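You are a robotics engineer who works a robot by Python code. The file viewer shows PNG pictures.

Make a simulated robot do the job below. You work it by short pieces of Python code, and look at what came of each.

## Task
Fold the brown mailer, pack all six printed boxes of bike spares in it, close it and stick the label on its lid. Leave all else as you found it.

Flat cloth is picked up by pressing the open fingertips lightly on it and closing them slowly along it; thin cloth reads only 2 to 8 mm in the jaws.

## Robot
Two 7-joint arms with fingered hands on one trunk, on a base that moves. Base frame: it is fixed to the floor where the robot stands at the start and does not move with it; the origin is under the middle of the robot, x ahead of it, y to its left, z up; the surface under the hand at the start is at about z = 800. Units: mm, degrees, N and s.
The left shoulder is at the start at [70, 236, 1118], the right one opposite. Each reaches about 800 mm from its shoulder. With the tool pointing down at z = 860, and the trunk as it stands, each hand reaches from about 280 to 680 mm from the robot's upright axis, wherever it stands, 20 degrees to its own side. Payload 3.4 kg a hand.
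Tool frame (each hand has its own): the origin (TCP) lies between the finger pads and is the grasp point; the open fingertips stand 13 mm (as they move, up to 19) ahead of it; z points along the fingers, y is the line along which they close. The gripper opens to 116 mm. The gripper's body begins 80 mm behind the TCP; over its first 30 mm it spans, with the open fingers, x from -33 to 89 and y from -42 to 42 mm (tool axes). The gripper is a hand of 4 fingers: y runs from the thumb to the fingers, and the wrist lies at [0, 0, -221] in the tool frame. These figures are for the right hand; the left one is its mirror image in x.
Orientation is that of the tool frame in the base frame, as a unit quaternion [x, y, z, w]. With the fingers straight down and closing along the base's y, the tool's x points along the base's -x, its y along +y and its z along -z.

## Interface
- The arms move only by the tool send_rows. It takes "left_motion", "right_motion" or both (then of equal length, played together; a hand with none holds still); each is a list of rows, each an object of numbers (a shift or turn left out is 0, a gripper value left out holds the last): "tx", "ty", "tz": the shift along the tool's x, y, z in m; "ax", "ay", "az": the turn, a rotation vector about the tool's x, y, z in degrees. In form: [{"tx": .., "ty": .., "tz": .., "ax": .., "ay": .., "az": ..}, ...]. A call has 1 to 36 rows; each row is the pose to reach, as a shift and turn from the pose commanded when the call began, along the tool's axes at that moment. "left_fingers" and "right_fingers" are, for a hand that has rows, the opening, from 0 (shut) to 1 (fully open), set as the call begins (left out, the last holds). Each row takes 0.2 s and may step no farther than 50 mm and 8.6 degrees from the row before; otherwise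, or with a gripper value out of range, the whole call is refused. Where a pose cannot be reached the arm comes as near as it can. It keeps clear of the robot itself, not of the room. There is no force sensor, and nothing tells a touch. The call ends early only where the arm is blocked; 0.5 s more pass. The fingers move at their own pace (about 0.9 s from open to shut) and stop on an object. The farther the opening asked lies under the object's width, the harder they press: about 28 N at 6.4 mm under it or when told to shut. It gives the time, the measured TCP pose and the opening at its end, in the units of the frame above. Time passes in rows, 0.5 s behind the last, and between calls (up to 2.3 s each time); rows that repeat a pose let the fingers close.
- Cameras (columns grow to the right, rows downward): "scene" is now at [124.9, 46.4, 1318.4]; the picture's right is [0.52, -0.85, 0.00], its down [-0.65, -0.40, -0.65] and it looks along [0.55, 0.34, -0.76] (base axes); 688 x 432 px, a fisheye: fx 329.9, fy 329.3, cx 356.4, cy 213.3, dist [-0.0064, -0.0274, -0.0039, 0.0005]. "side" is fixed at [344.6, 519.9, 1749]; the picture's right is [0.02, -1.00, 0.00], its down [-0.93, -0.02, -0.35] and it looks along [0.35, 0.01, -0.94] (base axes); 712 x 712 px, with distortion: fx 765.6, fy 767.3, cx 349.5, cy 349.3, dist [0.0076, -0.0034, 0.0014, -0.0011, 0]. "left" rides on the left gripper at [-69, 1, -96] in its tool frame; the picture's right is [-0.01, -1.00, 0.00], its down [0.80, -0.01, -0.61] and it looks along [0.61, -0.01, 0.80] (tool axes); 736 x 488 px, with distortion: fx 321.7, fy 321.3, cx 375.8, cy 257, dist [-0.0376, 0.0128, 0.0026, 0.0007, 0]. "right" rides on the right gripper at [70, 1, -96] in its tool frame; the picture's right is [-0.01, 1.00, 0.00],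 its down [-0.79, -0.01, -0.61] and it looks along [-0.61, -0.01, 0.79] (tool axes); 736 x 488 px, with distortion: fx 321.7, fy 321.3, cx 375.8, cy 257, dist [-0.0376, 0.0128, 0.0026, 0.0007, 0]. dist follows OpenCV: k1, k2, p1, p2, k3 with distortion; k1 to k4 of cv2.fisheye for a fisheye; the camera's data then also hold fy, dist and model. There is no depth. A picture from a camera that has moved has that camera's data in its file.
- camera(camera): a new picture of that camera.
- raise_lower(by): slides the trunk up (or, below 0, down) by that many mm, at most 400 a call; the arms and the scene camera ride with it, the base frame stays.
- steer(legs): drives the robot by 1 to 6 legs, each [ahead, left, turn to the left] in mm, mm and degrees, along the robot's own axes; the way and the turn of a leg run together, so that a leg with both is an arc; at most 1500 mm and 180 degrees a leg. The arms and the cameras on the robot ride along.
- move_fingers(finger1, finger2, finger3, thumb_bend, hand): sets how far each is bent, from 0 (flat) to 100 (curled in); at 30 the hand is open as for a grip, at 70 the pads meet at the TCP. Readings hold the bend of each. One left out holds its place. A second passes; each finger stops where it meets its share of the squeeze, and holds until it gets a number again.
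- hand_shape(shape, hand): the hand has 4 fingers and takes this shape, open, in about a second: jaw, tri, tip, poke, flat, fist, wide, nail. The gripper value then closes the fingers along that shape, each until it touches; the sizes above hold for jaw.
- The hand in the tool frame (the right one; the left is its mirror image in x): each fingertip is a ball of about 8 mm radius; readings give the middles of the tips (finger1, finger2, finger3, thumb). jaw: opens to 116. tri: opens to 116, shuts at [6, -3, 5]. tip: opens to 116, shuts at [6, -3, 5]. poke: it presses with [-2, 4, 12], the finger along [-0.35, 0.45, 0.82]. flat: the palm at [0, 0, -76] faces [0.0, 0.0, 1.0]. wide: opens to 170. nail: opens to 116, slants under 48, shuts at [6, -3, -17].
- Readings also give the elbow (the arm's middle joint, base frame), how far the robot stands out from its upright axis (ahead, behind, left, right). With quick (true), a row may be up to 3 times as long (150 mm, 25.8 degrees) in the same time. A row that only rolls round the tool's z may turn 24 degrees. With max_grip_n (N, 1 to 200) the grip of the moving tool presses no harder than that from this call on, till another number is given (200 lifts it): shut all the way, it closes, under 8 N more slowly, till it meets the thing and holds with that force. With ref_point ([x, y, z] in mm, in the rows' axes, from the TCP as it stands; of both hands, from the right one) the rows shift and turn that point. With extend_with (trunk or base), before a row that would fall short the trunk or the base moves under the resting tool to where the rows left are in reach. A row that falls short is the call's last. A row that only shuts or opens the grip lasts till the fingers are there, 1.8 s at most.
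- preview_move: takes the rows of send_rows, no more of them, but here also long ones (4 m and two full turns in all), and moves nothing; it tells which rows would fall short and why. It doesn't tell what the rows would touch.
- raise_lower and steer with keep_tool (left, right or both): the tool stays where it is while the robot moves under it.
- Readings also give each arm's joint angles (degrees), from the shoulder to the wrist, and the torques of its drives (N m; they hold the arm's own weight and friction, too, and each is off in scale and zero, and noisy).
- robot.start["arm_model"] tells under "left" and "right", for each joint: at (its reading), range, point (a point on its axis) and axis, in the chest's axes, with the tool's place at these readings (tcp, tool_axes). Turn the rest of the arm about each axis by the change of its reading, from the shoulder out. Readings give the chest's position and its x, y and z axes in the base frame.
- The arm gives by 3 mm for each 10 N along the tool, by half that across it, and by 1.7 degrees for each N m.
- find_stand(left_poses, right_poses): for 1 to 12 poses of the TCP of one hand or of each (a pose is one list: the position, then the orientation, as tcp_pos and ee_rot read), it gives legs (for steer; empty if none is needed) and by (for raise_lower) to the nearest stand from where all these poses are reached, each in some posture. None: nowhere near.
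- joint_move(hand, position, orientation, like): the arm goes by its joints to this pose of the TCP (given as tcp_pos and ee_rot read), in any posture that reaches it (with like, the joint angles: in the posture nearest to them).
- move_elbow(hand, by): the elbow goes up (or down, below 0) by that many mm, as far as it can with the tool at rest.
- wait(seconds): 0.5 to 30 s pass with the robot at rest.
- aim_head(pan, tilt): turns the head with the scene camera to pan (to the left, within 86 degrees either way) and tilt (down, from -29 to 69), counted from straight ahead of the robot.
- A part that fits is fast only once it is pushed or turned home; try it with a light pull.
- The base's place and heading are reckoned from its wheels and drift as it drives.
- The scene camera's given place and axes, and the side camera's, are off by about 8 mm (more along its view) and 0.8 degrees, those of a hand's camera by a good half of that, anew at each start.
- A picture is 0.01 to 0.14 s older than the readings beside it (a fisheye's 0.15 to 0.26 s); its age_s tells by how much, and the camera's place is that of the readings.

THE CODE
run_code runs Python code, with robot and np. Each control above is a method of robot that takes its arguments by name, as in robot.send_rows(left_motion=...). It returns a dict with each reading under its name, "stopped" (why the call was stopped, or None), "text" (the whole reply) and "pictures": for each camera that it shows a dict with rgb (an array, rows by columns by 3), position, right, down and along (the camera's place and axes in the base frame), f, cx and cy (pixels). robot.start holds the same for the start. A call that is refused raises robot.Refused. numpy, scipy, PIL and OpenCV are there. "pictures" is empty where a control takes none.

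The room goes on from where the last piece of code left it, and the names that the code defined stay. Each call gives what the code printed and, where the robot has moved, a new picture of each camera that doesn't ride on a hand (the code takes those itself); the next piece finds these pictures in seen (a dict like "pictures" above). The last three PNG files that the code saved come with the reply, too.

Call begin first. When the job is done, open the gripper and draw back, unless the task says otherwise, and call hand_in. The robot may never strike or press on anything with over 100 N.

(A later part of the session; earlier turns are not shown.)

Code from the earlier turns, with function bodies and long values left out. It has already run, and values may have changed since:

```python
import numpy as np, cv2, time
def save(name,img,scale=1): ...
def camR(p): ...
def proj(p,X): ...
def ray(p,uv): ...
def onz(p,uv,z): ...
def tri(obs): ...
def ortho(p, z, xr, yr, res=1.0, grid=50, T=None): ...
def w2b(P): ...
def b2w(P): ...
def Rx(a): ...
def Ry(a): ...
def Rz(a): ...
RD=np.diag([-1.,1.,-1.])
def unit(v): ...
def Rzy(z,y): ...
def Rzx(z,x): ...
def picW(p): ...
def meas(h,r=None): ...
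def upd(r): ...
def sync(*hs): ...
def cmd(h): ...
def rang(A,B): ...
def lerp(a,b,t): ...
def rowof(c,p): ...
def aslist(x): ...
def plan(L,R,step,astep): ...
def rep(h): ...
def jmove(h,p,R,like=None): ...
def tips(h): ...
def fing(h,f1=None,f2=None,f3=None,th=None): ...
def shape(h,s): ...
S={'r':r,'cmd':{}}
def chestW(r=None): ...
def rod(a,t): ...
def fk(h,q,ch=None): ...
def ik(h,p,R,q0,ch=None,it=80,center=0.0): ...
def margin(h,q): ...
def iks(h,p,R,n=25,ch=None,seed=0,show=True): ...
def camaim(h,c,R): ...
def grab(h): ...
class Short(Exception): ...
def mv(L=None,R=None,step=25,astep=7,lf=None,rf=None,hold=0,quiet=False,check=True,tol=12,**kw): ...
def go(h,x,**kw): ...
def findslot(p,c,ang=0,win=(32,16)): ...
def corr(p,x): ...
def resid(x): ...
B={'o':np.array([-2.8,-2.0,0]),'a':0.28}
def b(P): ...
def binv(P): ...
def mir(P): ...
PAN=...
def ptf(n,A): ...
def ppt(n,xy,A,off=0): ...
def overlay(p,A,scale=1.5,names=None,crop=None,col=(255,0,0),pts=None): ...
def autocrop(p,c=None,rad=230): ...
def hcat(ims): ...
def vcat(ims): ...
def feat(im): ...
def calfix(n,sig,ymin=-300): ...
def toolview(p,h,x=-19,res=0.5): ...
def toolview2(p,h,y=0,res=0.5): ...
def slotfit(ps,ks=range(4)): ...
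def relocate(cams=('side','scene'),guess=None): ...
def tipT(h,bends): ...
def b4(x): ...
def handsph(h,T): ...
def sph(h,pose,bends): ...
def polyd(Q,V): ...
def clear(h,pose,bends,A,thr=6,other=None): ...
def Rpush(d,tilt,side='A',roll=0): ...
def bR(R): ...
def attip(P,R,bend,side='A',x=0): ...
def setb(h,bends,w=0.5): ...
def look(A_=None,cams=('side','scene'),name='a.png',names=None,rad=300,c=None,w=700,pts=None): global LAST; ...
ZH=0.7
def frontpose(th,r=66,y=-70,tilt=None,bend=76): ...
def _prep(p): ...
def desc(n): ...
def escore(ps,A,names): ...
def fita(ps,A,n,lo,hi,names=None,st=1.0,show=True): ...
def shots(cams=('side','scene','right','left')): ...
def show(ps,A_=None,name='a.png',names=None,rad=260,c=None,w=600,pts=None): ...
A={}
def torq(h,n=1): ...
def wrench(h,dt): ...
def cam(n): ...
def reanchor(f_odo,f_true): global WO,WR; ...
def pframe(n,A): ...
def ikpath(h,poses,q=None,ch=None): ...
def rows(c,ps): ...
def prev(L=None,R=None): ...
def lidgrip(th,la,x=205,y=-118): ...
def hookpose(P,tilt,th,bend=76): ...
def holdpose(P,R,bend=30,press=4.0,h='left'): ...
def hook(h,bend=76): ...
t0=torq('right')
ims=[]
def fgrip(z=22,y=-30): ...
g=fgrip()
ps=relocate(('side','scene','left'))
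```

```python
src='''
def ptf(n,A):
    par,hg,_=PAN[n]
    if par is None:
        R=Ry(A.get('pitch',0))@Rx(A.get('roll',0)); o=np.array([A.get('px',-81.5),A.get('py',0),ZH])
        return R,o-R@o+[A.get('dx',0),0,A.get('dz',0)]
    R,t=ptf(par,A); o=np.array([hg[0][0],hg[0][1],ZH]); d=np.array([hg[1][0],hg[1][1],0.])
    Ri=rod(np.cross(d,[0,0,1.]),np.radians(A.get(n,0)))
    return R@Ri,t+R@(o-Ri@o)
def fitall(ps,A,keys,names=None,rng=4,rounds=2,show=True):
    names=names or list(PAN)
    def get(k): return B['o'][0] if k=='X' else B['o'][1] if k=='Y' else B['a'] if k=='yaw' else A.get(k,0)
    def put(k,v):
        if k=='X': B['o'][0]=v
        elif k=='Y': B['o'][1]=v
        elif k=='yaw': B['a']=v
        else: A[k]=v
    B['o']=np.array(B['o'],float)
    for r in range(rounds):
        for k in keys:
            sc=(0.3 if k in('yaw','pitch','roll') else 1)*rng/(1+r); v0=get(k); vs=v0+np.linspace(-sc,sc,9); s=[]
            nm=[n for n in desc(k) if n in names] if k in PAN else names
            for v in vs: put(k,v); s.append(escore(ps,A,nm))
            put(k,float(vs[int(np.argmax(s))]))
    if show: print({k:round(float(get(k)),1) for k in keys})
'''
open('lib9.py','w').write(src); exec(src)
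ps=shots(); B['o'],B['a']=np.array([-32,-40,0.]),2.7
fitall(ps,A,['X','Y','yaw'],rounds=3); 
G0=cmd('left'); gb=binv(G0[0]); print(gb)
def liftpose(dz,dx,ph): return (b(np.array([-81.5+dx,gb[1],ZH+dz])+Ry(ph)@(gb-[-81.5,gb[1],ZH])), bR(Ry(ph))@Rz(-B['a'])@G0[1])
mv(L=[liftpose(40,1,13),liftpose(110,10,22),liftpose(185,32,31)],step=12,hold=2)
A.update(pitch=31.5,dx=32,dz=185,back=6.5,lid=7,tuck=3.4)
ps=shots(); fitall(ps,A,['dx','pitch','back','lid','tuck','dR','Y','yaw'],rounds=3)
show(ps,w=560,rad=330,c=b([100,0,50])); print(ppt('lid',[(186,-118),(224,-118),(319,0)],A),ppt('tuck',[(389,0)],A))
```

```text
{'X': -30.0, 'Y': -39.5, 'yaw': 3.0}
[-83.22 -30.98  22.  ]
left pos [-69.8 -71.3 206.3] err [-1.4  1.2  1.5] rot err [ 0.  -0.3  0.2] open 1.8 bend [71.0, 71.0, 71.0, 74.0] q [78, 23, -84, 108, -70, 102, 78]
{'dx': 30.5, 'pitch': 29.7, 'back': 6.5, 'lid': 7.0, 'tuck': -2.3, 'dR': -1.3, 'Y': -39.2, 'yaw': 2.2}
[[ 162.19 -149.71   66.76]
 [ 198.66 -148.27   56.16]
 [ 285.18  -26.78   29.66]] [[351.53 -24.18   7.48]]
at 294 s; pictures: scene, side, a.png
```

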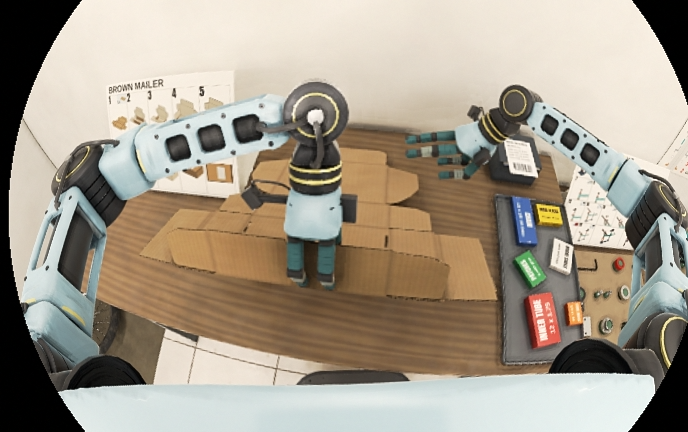

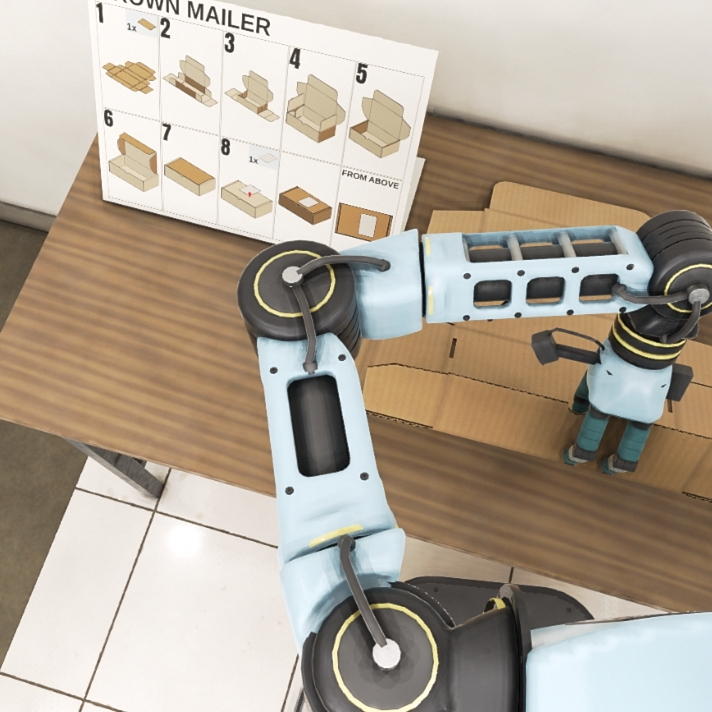

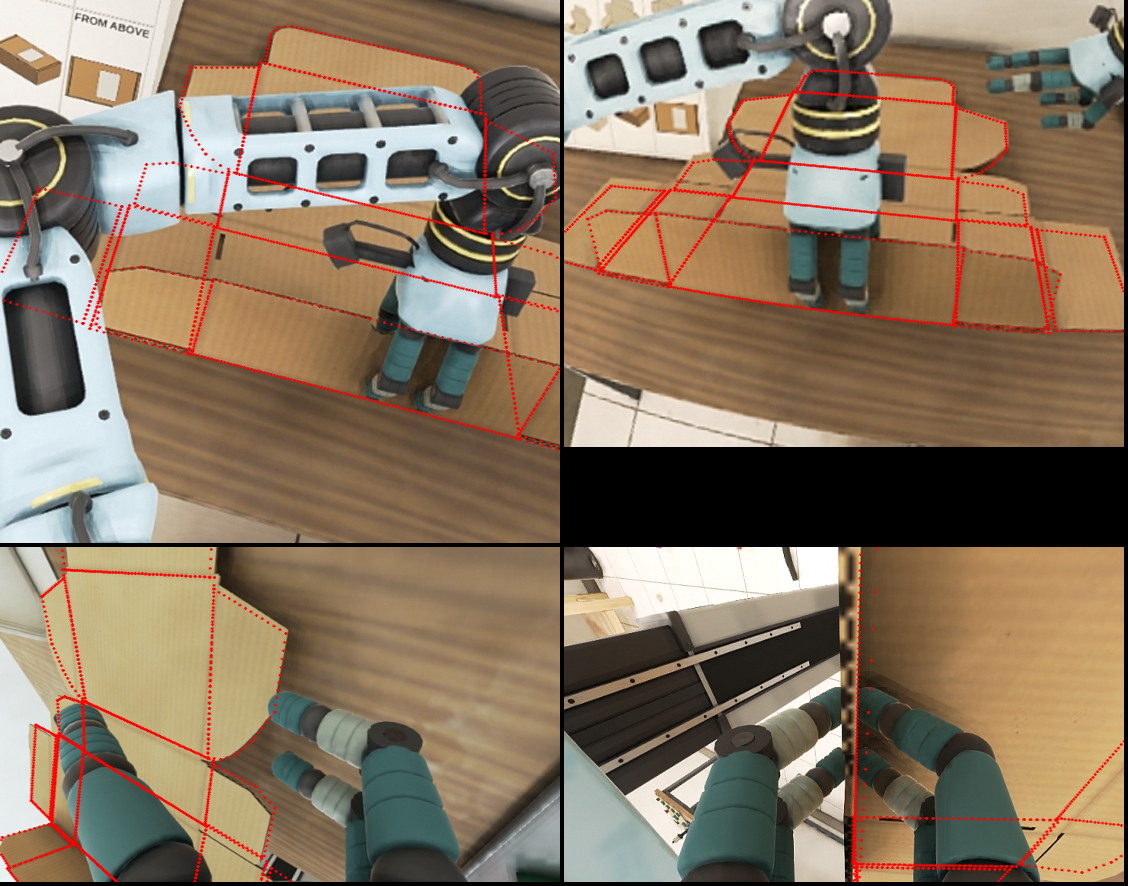

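```python
from scipy.optimize import minimize
def fitnm(ps,A,keys,names=None,pen=None,sc=2.0,n=300,show=True):
    names=names or list(PAN); B['o']=np.array(B['o'],float)
    def get(k): return B['o'][0] if k=='X' else B['o'][1] if k=='Y' else B['a'] if k=='yaw' else A.get(k,0)
    def put(k,v):
        if k=='X': B['o'][0]=v
        elif k=='Y': B['o'][1]=v
        elif k=='yaw': B['a']=v
        else: A[k]=v
    s_=np.array([0.35 if k in('yaw','pitch','roll') else 1 for k in keys])*sc; x0=np.array([get(k) for k in keys],float)
    def f(x):
        for k,v in zip(keys,x): put(k,float(v))
        return -escore(ps,A,names)+(pen(A) if pen else 0)
    r=minimize(f,x0,method='Nelder-Mead',options=dict(initial_simplex=np.vstack([x0,x0+np.diag(s_)]),maxfev=n,xatol=0.1,fatol=0.05)); f(r.x)
    if show: print({k:round(float(get(k)),1) for k in keys},'score %.1f'%-r.fun)
    return -r.fun
A.update(pitch=26.5,back=3,lid=3,tuck=1,dx=30,dR=-1)
fitnm(ps,A,['dx','pitch','back','lid','tuck','Y','yaw','roll'],pen=lambda A:0.3*(ppt('tuck',[(389,0)],A)[0,2]-0.7)**2)
def lidgrip2(A_,x=205,y=-118,tilt=15,back=0):
    R=pframe('lid',A_); Rt=rod(R[:,0],np.radians(-tilt))@Rzy(R[:,1],-R[:,2])
    return (ppt('lid',(x,y-back),A_)[0]+R[:,2]*5*np.sin(np.radians(tilt)),Rt)
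g=lidgrip2(A); print(g[0],g[1][:,2])
for bk in (90,60,30,0): print(bk,clear('right',lidgrip2(A,back=bk),(62,45),A,thr=12,other=(cmd('left'),None)))
setb('right',(62,45))
ga=lidgrip2(A,back=90)
mv(R=[(ga[0]+[0,-10,40],ga[1]),ga],step=20,hold=1); sync('right')
ps=shots(); fitnm(ps,A,['dx','pitch','back','lid','tuck','Y','yaw','roll','dR'],sc=1,pen=lambda A:0.3*(ppt('tuck',[(389,0)],A)[0,2]-0.7)**2)
show(ps[1:3],w=700,rad=330,c=b([100,-50,50])); print(lidgrip2(A)[0])
```

```text
{'dx': 31.4, 'pitch': 26.5, 'back': 3.1, 'lid': 3.0, 'tuck': 1.4, 'Y': -39.9, 'yaw': 2.0, 'roll': -0.5} score 307.0
[ 184.77 -150.52   68.09] [-0.13  0.96 -0.25]
90 []
60 ['dR:t0 9']
30 ['dR:t0 9']
0 ['lid:t0 10', 'dR:p0 1']
right pos [ 186.8 -241.3   70. ] err [-1.5 -0.8  1.2] rot err [ 0.  -0.1  0.4] open 48.9 bend [62.0, 62.0, 45.0, 45.0] q [37, 42, -55, 55, 142, -75, 89]
{'dx': 31.7, 'pitch': 26.4, 'back': 4.8, 'lid': 1.0, 'tuck': -1.2, 'Y': -38.3, 'yaw': 2.0, 'roll': -0.5, 'dR': 0.2} score 309.2
[ 186.17 -148.7    70.37]
at 300 s; pictures: scene, side, a.png
```

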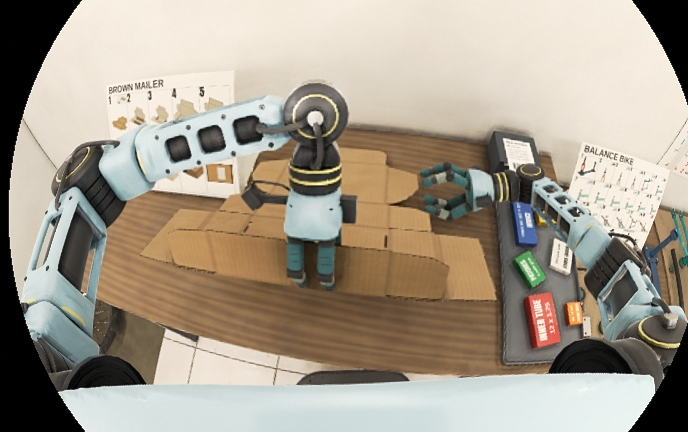

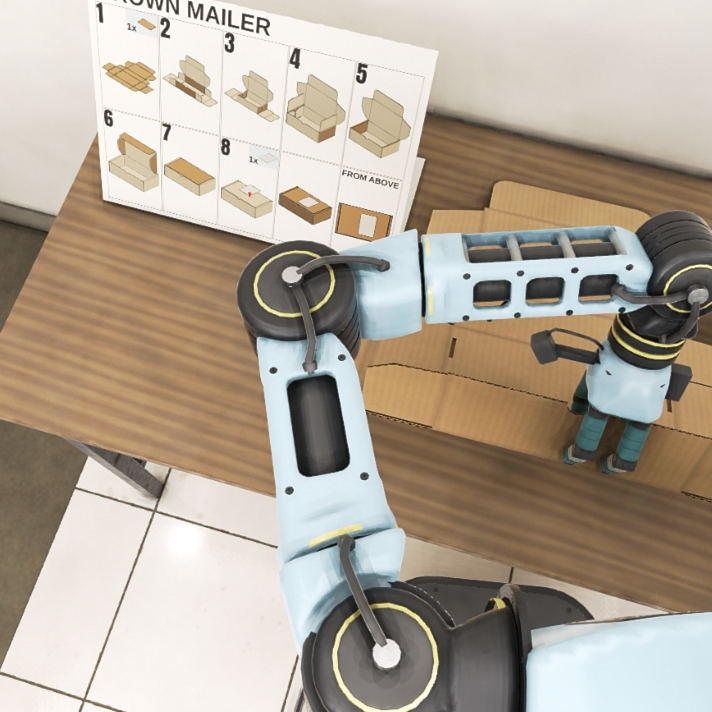

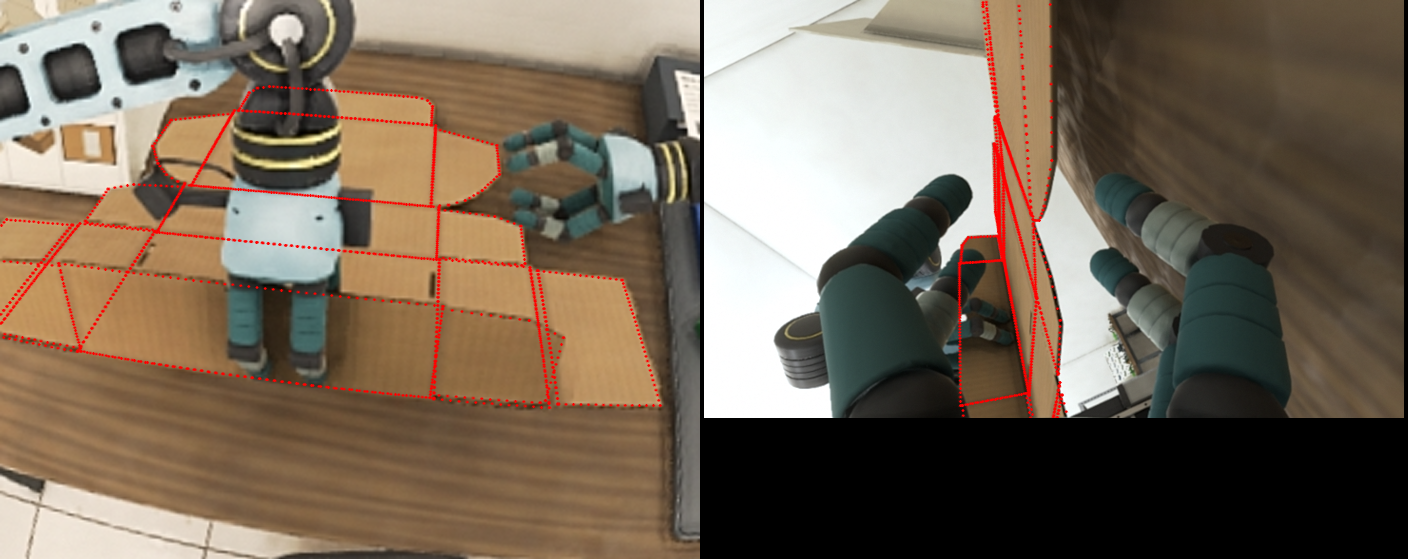

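```python
GX,GY=206,-117
mv(R=[lidgrip2(A,GX,GY,10,60),lidgrip2(A,GX,GY,10,0)],step=12)
mv(R=cmd('right'),rf=0,hold=4,max_grip_n=200)
print(S['r']['right_fingertips'])
ps=shots(); fitnm(ps,A,['dx','pitch','back','lid','tuck','Y','yaw','roll','dR'],sc=1)
R_,t_=ptf('lid',A); print('tips in lid frame',(binv(tips('right'))-t_)@R_)
R_,t_=ptf('front',A); print('left tips in front frame',(binv(tips('left'))-t_)@R_)
show(ps[1:3],w=600,rad=330,c=b([100,-50,50]))
def relpose(h,n,A_):
    R_=pframe(n,A_); t_=b(ptf(n,A_)[1]); p,R=cmd(h); return R_.T@(p-t_),R_.T@R
def abspose(rel,n,A_):
    R_=pframe(n,A_); t_=b(ptf(n,A_)[1]); return (R_@rel[0]+t_,R_@rel[1])
relL=relpose('left','front',A); relR=relpose('right','lid',A); print(relL[0],relR[0])
A0=dict(A)
def mix(a,c,t): return {k:a.get(k,0)*(1-t)+c.get(k,0)*t for k in set(a)|set(c)}
A1={**A0,'pitch':0,'roll':0,'dx':0,'dz':0,'back':40,'lid':-3}
seq=[mix(A0,A1,t) for t in np.linspace(0,1,9)[1:]]
for a_ in seq[::2]+seq[-1:]: print(round(a_['back']),abspose(relR,'lid',a_)[0],ppt('tuck',[(389,0)],a_)[0],clear('right',abspose(relR,'lid',a_),None,a_,thr=10,other=(abspose(relL,'front',a_),None)))
seq2=[{**A1,'back':t,'lid':l} for t,l in ((55,-3),(70,-4),(85,-6),(100,-12),(112,-19),(124,-27),(134,-34))]
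prev(L=[abspose(relL,'front',a_) for a_ in seq+seq2],R=[abspose(relR,'lid',a_) for a_ in seq+seq2])
```

```text
right pos [ 187.2 -146.1   69.4] err [ 0.3  1.6 -0.2] rot err [ 0.2 -0.1 -0.2] open 48.9 bend [62.0, 62.0, 45.0, 45.0] q [35, 31, -51, 55, 139, -67, 91]
right pos [ 187.  -145.9   69.7] err [0.1 1.7 0.1] rot err [ 0.3 -0.1 -0.2] open 0.0 bend [70.0, 71.0, 72.0, 73.0] q [35, 31, -51, 55, 139, -67, 91]
[[19.2, 7.6, 4.6], [-18.8, 7.5, 3.5], [-18.9, -4.9, 3.9], [17.7, -4.7, 3.2]]
{'dx': 32.8, 'pitch': 26.1, 'back': 4.8, 'lid': 0.9, 'tuck': -0.8, 'Y': -38.7, 'yaw': 1.8, 'roll': -0.3, 'dR': 0.8} score 279.1
tips in lid frame [[ 224.52 -111.01   -7.96]
 [ 186.52 -112.13   -7.57]
 [ 186.45 -109.6     4.57]
 [ 223.05 -110.27    4.4 ]]
left tips in front frame [[ -98.63  -12.45   -5.96]
 [-100.45  -50.74   -6.28]
 [ -98.96  -50.53    6.05]
 [ -99.32  -12.02    5.11]]
[-102.58  -32.71    0.21] [ 205.24 -116.      0.22]
9 [ 191.46 -147.5    70.3 ] [366.11 -25.66  27.03] ['lid:t3 -6', 'dR:t3 -3']
18 [ 192.89 -147.42   73.5 ] [372.67 -25.37  76.05] ['lid:t3 -6', 'dR:t3 -3']
27 [ 183.92 -147.73   77.09] [357.29 -25.91 125.29] ['lid:t3 -6', 'dR:t3 -3']
36 [ 164.81 -148.4    78.68] [320.67 -27.24 169.5 ] ['lid:t3 -6', 'dR:t3 -3']
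40 [ 151.7  -148.87   78.01] [294.95 -28.19 188.16] ['lid:t3 -6', 'dR:t3 -3']
ok
at 306 s; pictures: scene, side, a.png
```

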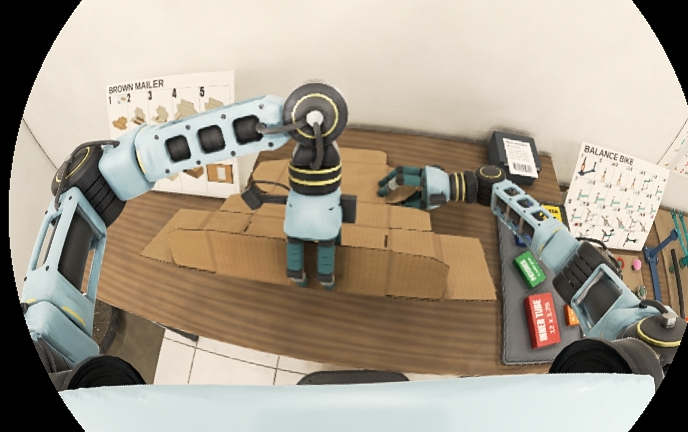

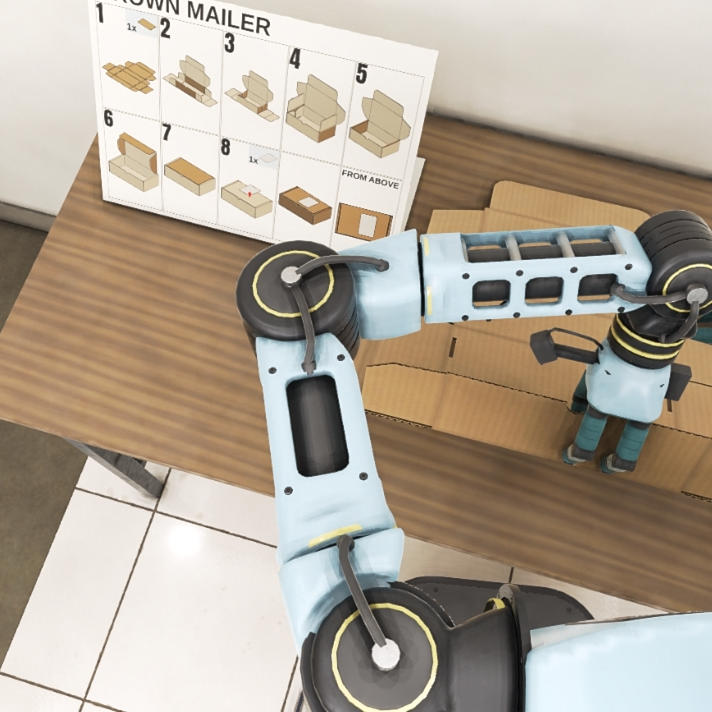

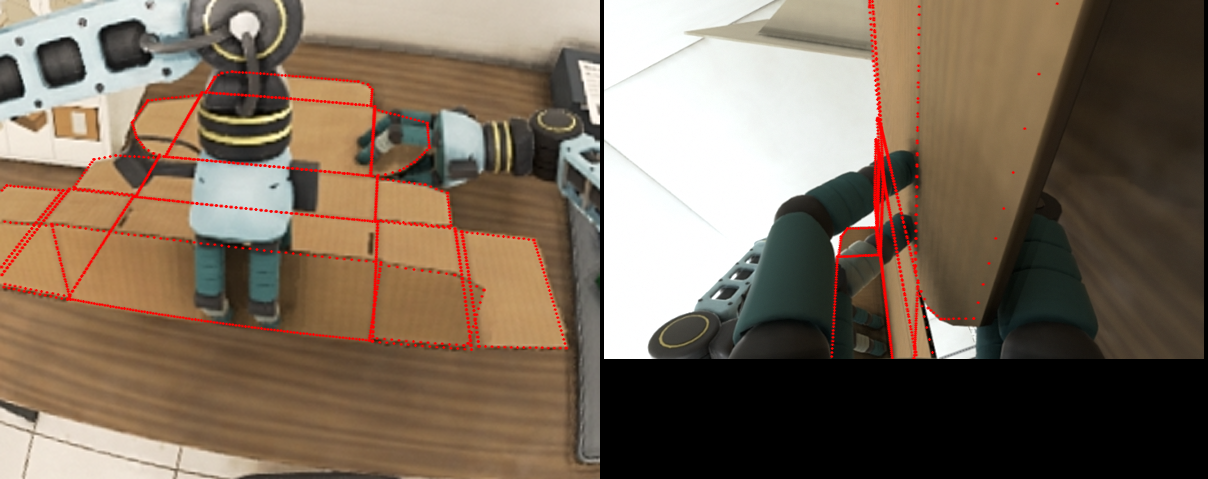

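```python
def both(seq,**kw): mv(L=[abspose(relL,'front',a_) for a_ in seq],R=[abspose(relR,'lid',a_) for a_ in seq],**kw)
both(seq,step=12,astep=4)
ps=shots(); A.update(A1); fitnm(ps,A,['X','Y','yaw','back','lid','pitch'],sc=1.5); 
B['o'],B['a']=np.array([-30.,-38.7,0]),1.8
show(ps[:2],w=500,rad=330,c=b([50,-20,50]),name='b.png')
print(abspose(relL,'front',A1)[0],cmd('left')[0])
```

```text
left pos [-114.7  -71.8   21.8] err [-4.2  2.2  0. ] rot err [0.2 0.2 0. ] open 1.4 bend [72.0, 72.0, 71.0, 69.0] q [64, 27, -108, 122, -121, 79, 92]
right pos [ 155.4 -149.4   79.4] err [ 3.7 -0.5  1.4] rot err [ 0.  -0.2 -0.6] open 0.0 bend [70.0, 71.0, 72.0, 73.0] q [16, 36, -37, 79, 133, -51, 38]
{'X': -25.4, 'Y': -41.2, 'yaw': 1.2, 'back': 40.8, 'lid': -3.1, 'pitch': 0.5} score 233.1
[-110.55  -73.96   21.79] [-110.52  -74.01   21.79]
at 310 s; pictures: scene, side, b.png
```

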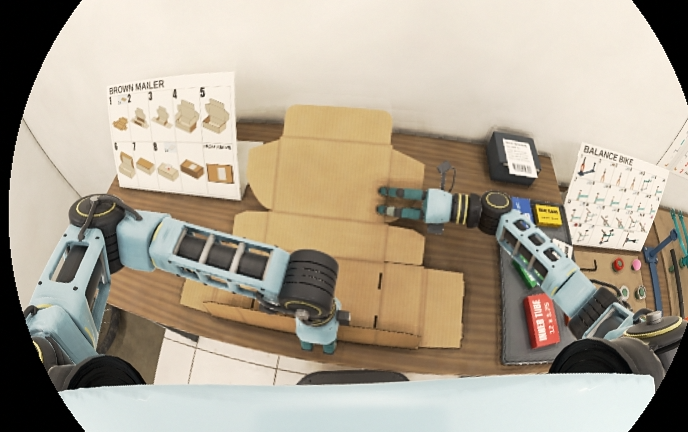

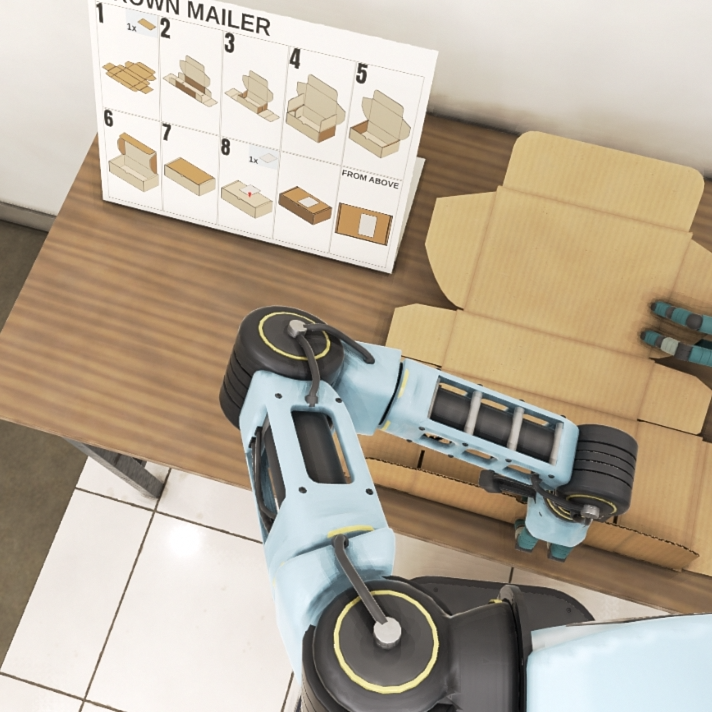

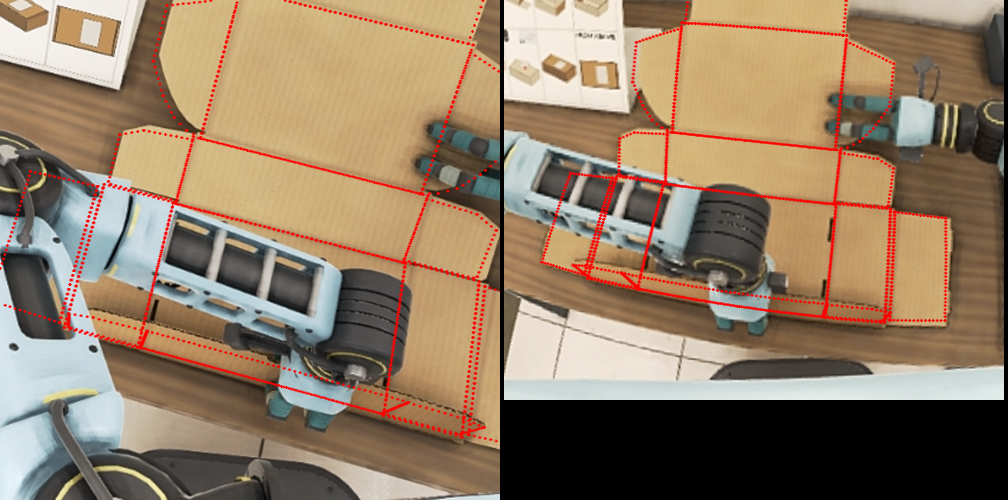

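```python
LOG=[]
def upd(r):
    if 'left_tcp_pos' in r: S['r']=r; LOG.append({k:v for k,v in r.items() if k not in('pictures','text')})
    if r.get('stopped'): print('STOPPED:',r['stopped'])
    return r
upd(robot.wait(seconds=0.5)); rep('left'); rep('right'); print(torq('left'),torq('right'))
ps=shots(); A.update(A1); A['front']=100
best=None
for fr in (92,100,108):
    A.update(A1); A['front']=fr; B['o'],B['a']=np.array([-30.,-39.7,0]),1.6
    sc_=fitnm(ps,A,['X','Y','yaw','back','lid','pitch','dz','front','roll'],sc=2,n=500)
show(ps,w=600,rad=330,c=b([50,-20,50]))
```

```text
left pos [-114.7  -71.8   21.8] err [-4.2  2.2  0. ] rot err [0.2 0.2 0. ] open 1.7 bend [72.0, 72.0, 71.0, 69.0] q [64, 27, -108, 122, -121, 79, 92]
right pos [ 155.3 -149.4   79.2] err [ 3.6 -0.6  1.2] rot err [ 0.2 -0.2 -0.7] open 0.0 bend [70.0, 71.0, 72.0, 73.0] q [16, 36, -37, 79, 133, -51, 38]
[13.06 -0.17  8.47  0.69 -2.09 -0.65 -0.03] [ 3.87  0.96 -0.06  4.24 -0.02 -1.91 -0.12]
{'X': -27.9, 'Y': -40.2, 'yaw': 1.2, 'back': 39.2, 'lid': -3.2, 'pitch': -0.3, 'dz': 0.6, 'front': 94.2, 'roll': 0.3} score 248.9
{'X': -27.5, 'Y': -39.5, 'yaw': 1.5, 'back': 38.2, 'lid': -0.5, 'pitch': 0.1, 'dz': 0.4, 'front': 95.4, 'roll': 0.4} score 250.8
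{'X': -28.0, 'Y': -39.7, 'yaw': 1.7, 'back': 38.3, 'lid': -2.6, 'pitch': -0.4, 'dz': 0.7, 'front': 108.0, 'roll': 0.5} score 232.0
at 310 s; pictures: scene, side, a.png
```

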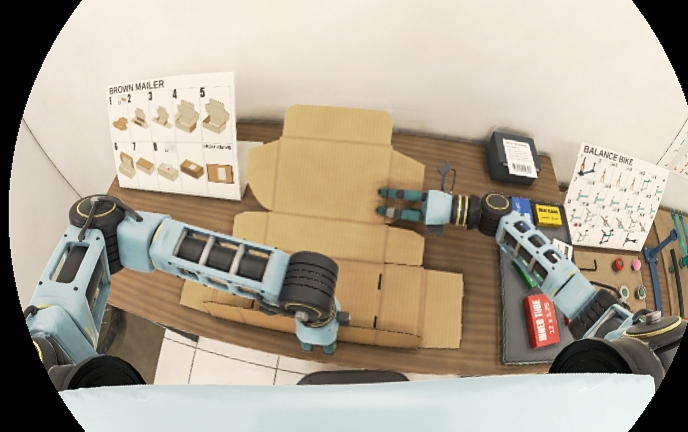

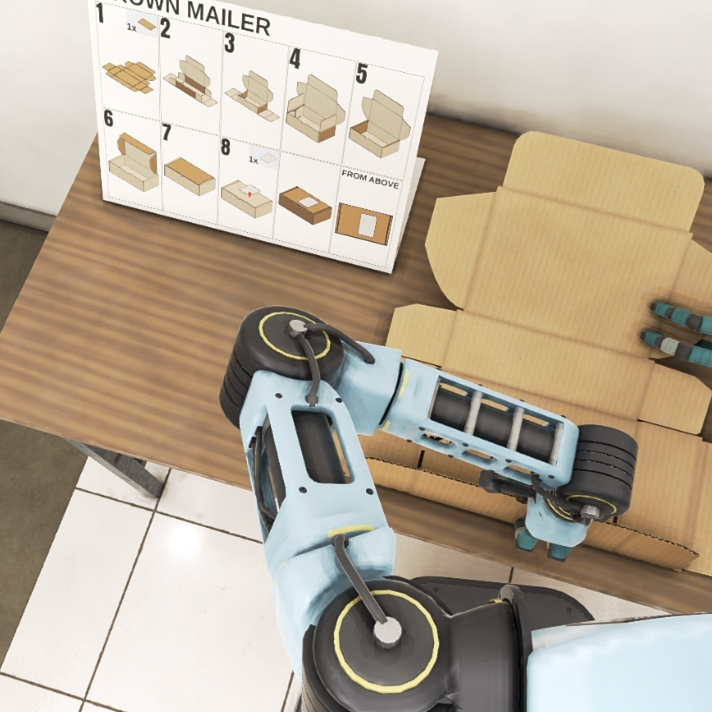

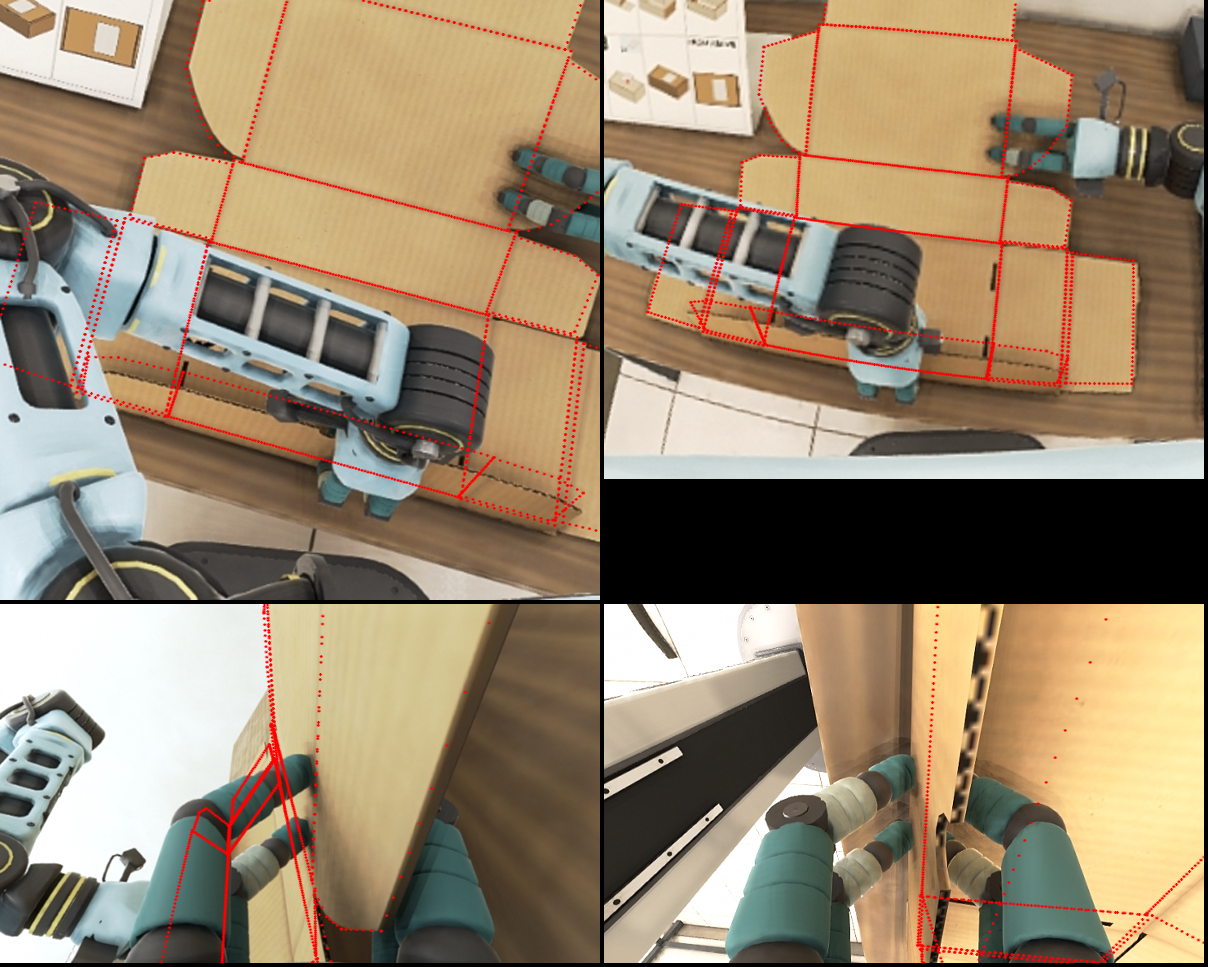

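```python
B['o'],B['a']=np.array([-30.,-38.7,0]),1.8
BK=(B['o'].copy(),B['a'])
def ronly(seq,**kw):
    keep=(B['o'].copy(),B['a']); B['o'],B['a']=BK[0].copy(),BK[1]
    P=[abspose(relR,'lid',{**A1,'back':t,'lid':l}) for t,l in seq]; B['o'],B['a']=keep
    mv(R=P,**kw)
ronly([(55,-3),(70,-4),(85,-6),(100,-12)],step=10,astep=4); rep('left'); print(torq('left'),torq('right'))
ps=shots(); A.update(A1); A.update(back=96,lid=-10,pitch=-1,front=95); B['o'][0]=-33
fitnm(ps,A,['X','Y','yaw','back','lid','pitch','front','roll'],sc=2,n=500); fitnm(ps,A,['X','Y','yaw','back','lid','pitch','front','roll'],sc=1.5,n=500)
show(ps,w=560,rad=330,c=b([30,-20,80]))
```

```text
right pos [  45.1 -150.9  127.3] err [1.5 1.5 4.1] rot err [ 0.1 -0.6 -0.1] open 0.0 bend [70.0, 70.0, 72.0, 72.0] q [-15, 38, -20, 108, 129, -44, -14]
left pos [-113.1  -70.    21.9] err [-2.6  4.   0.1] rot err [ 0.1 -0.1  0. ] open 1.7 bend [72.0, 72.0, 71.0, 69.0] q [64, 27, -107, 122, -120, 79, 92]
[11.58 -0.63  6.97  2.25 -1.09 -0.32  0.06] [-0.72  3.47  0.21  0.78 -0.58 -0.52  0.13]
{'X': -32.1, 'Y': -38.2, 'yaw': 1.8, 'back': 95.9, 'lid': -10.0, 'pitch': -1.0, 'front': 95.2, 'roll': 0.2} score 269.0
{'X': -31.4, 'Y': -38.8, 'yaw': 1.3, 'back': 95.8, 'lid': -9.6, 'pitch': -1.0, 'front': 99.1, 'roll': 0.4} score 307.2
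at 314 s; pictures: scene, side, a.png
```

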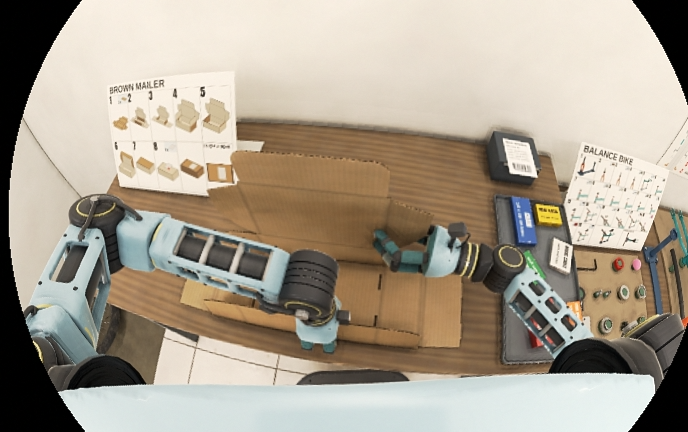

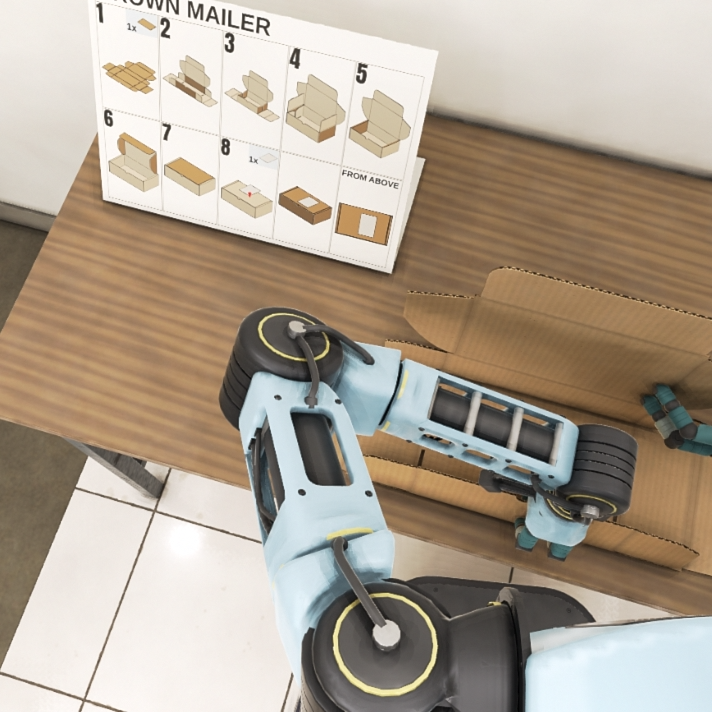

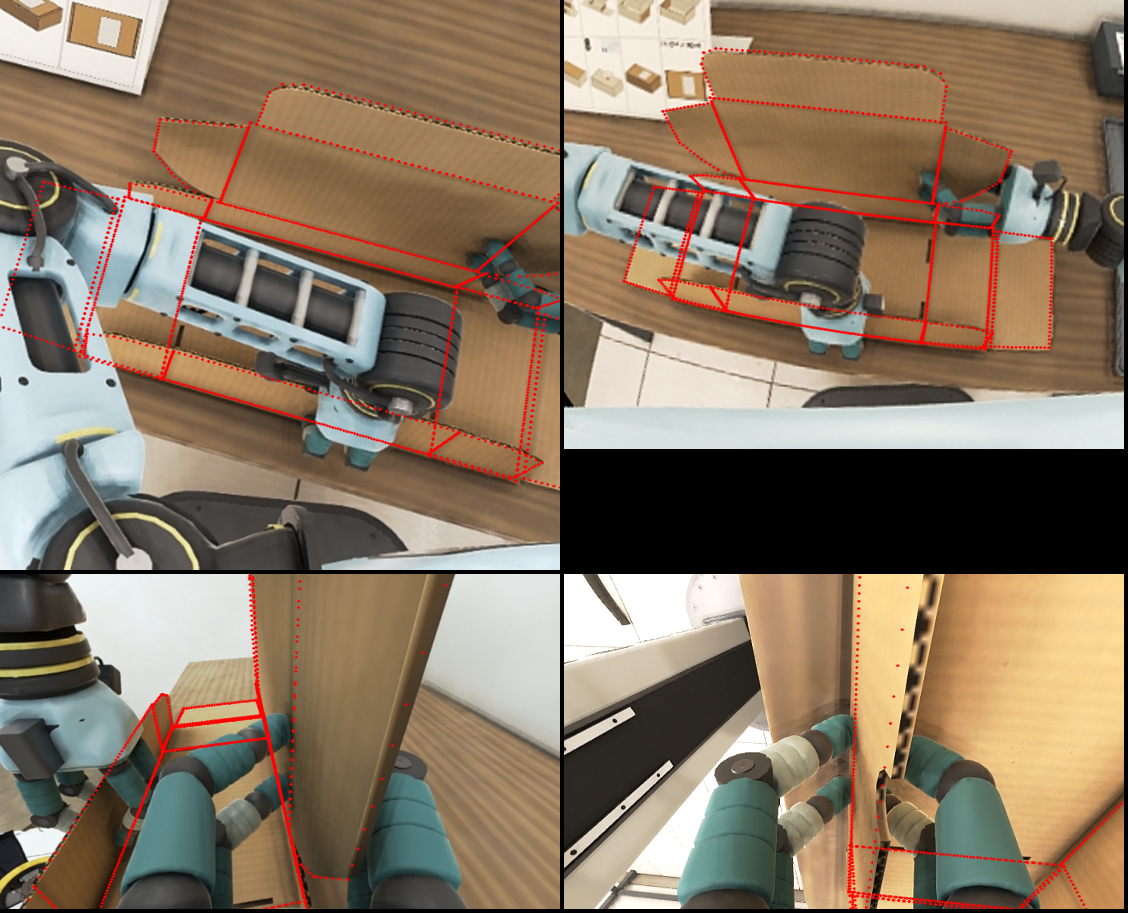

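```python
print('elbow',b2w(S['r']['right_elbow']))
ronly([(112,-19),(124,-27),(137,-35)],step=8,astep=4,hold=2); rep('left'); print(torq('left'),torq('right'),'elbow',b2w(S['r']['right_elbow']))
ps=shots(); A.update(back=132,lid=-32,pitch=-1,front=102)
for s_ in (2,1.5): fitnm(ps,A,['X','Y','yaw','back','lid','pitch','front','roll'],sc=s_,n=500)
show(ps,w=560,rad=330,c=b([30,-20,80]))
```

```text
elbow [-227.98 -545.26  209.5 ]
right pos [ -13.8 -152.8  106.2] err [-2.5  1.3  7.6] rot err [ 0.4 -0.7  0.2] open 0.0 bend [71.0, 70.0, 72.0, 72.0] q [-27, 31, -16, 109, 127, -49, -36]
left pos [-113.3  -71.1   22.9] err [-2.8  2.9  1.1] rot err [ 0.1 -0.3 -0.1] open 1.8 bend [72.0, 72.0, 71.0, 69.0] q [65, 27, -107, 122, -120, 79, 92]
[10.07 -0.8   6.16  3.31 -0.17 -0.33  0.02] [-2.46  4.24  2.33 -4.75 -1.94  2.5   0.23] elbow [-279.97 -528.02  207.  ]
{'X': -31.4, 'Y': -39.1, 'yaw': 1.3, 'back': 131.6, 'lid': -31.6, 'pitch': -1.1, 'front': 100.1, 'roll': 1.2} score 255.2
{'X': -31.0, 'Y': -39.2, 'yaw': 1.1, 'back': 131.9, 'lid': -31.6, 'pitch': -1.1, 'front': 99.9, 'roll': 1.2} score 258.3
at 316 s; pictures: scene, side, a.png
```

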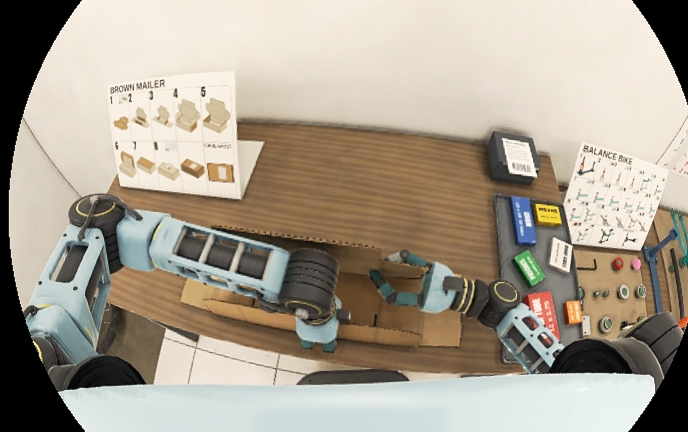

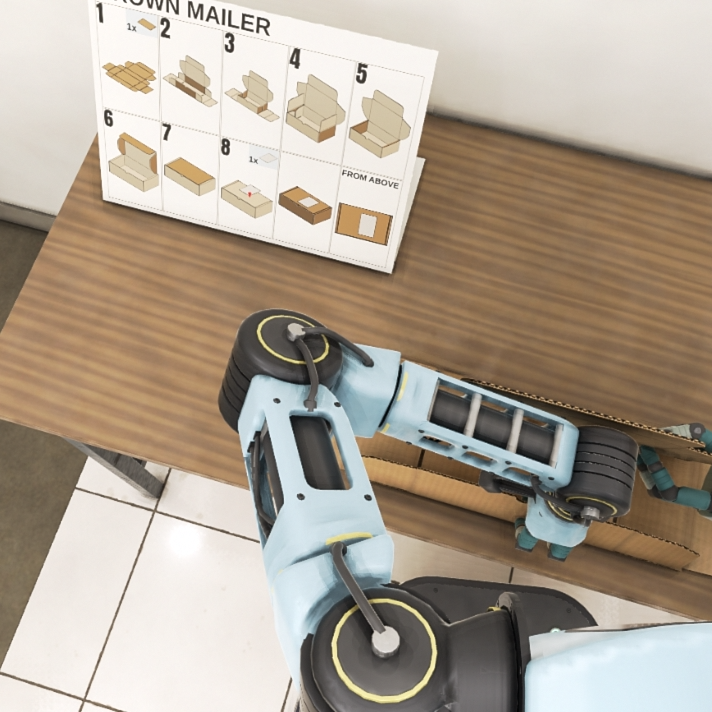

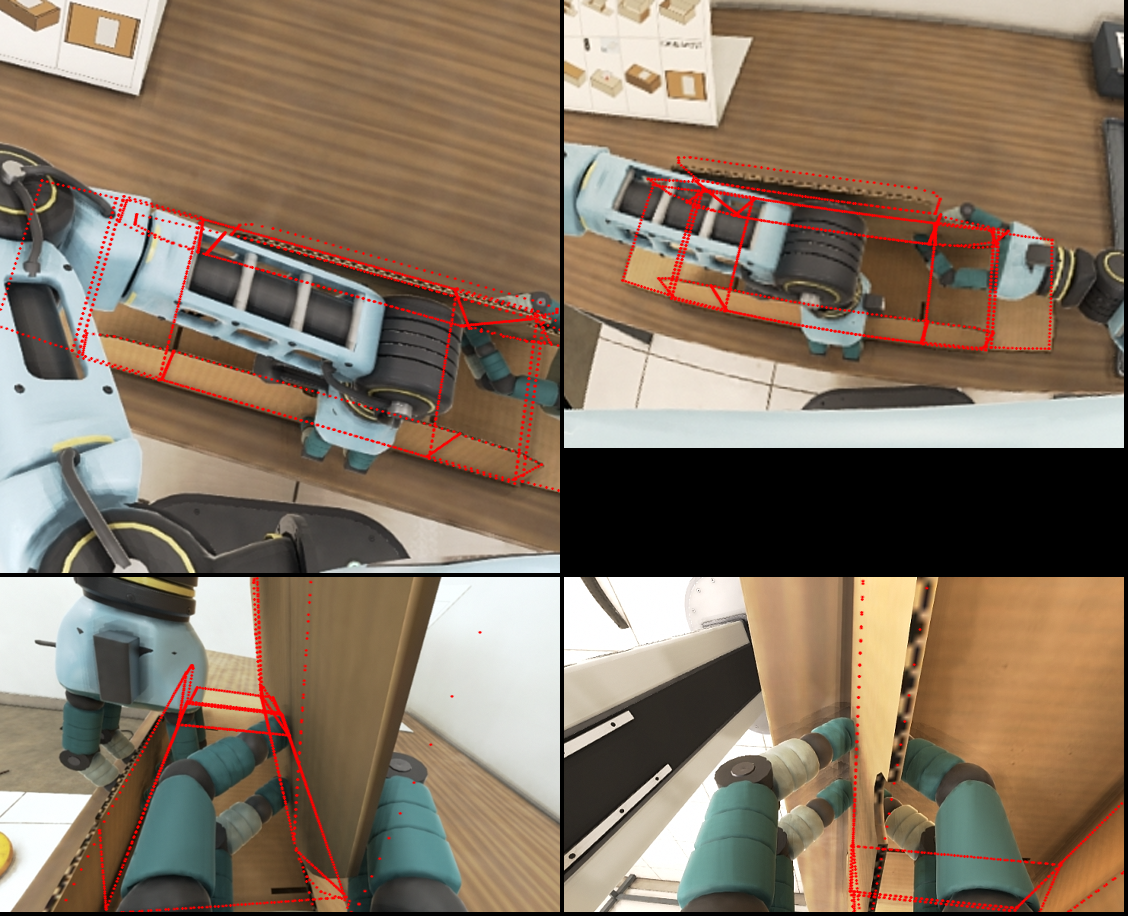

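```python
relR=(relR[0]+[4,0,0],relR[1])
ronly([(125,-29),(110,-21),(98,-15),(89,-11)],step=8,astep=4); print(torq('right'))
mv(R=cmd('right'),rf=0.45,hold=3)
p,R=cmd('right'); mv(R=(p+bR(np.eye(3))@[0,-105,25],R),step=20)
mv(L=cmd('left'),lf=0.35,hold=3,quiet=True)
mv(L=(cmd('left')[0]+[0,0,110],None),step=20); sync()
mv(L=((-70,140,170),Rz(30)@RD),step=30)
A={'front':93,'back':90,'lid':-11}; ps=relocate(('side','scene','left','right'),guess=(-31,-39,1.3))
fita(ps,A,'front',70,120,['front','eFL','eFR']); fita(ps,A,'back',70,120,['back','eBL','eBR']); fita(ps,A,'lid',-30,20,['lid','dL','dR','tuck'])
fitnm(ps,A,['X','Y','yaw','back','lid','front','dR','dL','tuck'],sc=1.5,n=500)
show(ps,w=560,rad=330,c=b([30,-20,80]))
```

```text
right pos [  67.9 -150.6  128.6] err [0.8 1.1 1.3] rot err [-0.   0.  -0.3] open 0.0 bend [70.0, 70.0, 72.0, 73.0] q [-10, 40, -23, 107, 130, -42, -1]
[ 4.77  3.16  3.8   3.65  0.62  0.07 -0.1 ]
right pos [  68.3 -150.4  128.6] err [1.1 1.3 1.3] rot err [-0.   0.  -0.6] open 51.5 bend [52.0, 52.0, 52.0, 52.0] q [-10, 40, -23, 107, 129, -42, -1]
right pos [  68.8 -256.   151.9] err [-0.4  0.7 -0.4] rot err [ 0.4  0.2 -0. ] open 51.4 bend [52.0, 52.0, 52.0, 52.0] q [-24, 50, -5, 108, 142, -54, -5]
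left pos [-112.2  -71.9  131.7] err [-1.6  2.1 -0.1] rot err [ 0.1 -0.2  0. ] open 41.3 bend [56.0, 56.0, 56.0, 56.0] q [74, 29, -96, 134, -104, 90, 96]
left pos [-68.5 140.5 170.8] err [1.5 0.5 0.8] rot err [ 0.   0.  -0.1] open 41.3 bend [56.0, 56.0, 56.0, 56.0] q [83, 78, -92, 140, -98, 85, -10]
slots 9 o [-31.47 -40.36] a 1.69 rms 1.12
slots 9 o [-31.47 -40.36] a 1.68 rms 1.12
front [(80.0, 21.3), (93.0, 20.9), (115.0, 0.9)]
back [(85.0, 16.2), (107.0, 10.3), (101.0, 6.8)]
lid [(-9.0, 57.9), (-23.0, 4.6), (5.0, 0.0)]
{'X': -31.6, 'Y': -39.1, 'yaw': 1.5, 'back': 84.7, 'lid': -8.2, 'front': 81.1, 'dR': -2.1, 'dL': -0.6, 'tuck': 0.1} score 419.7
at 329 s; pictures: scene, side, a.png
```

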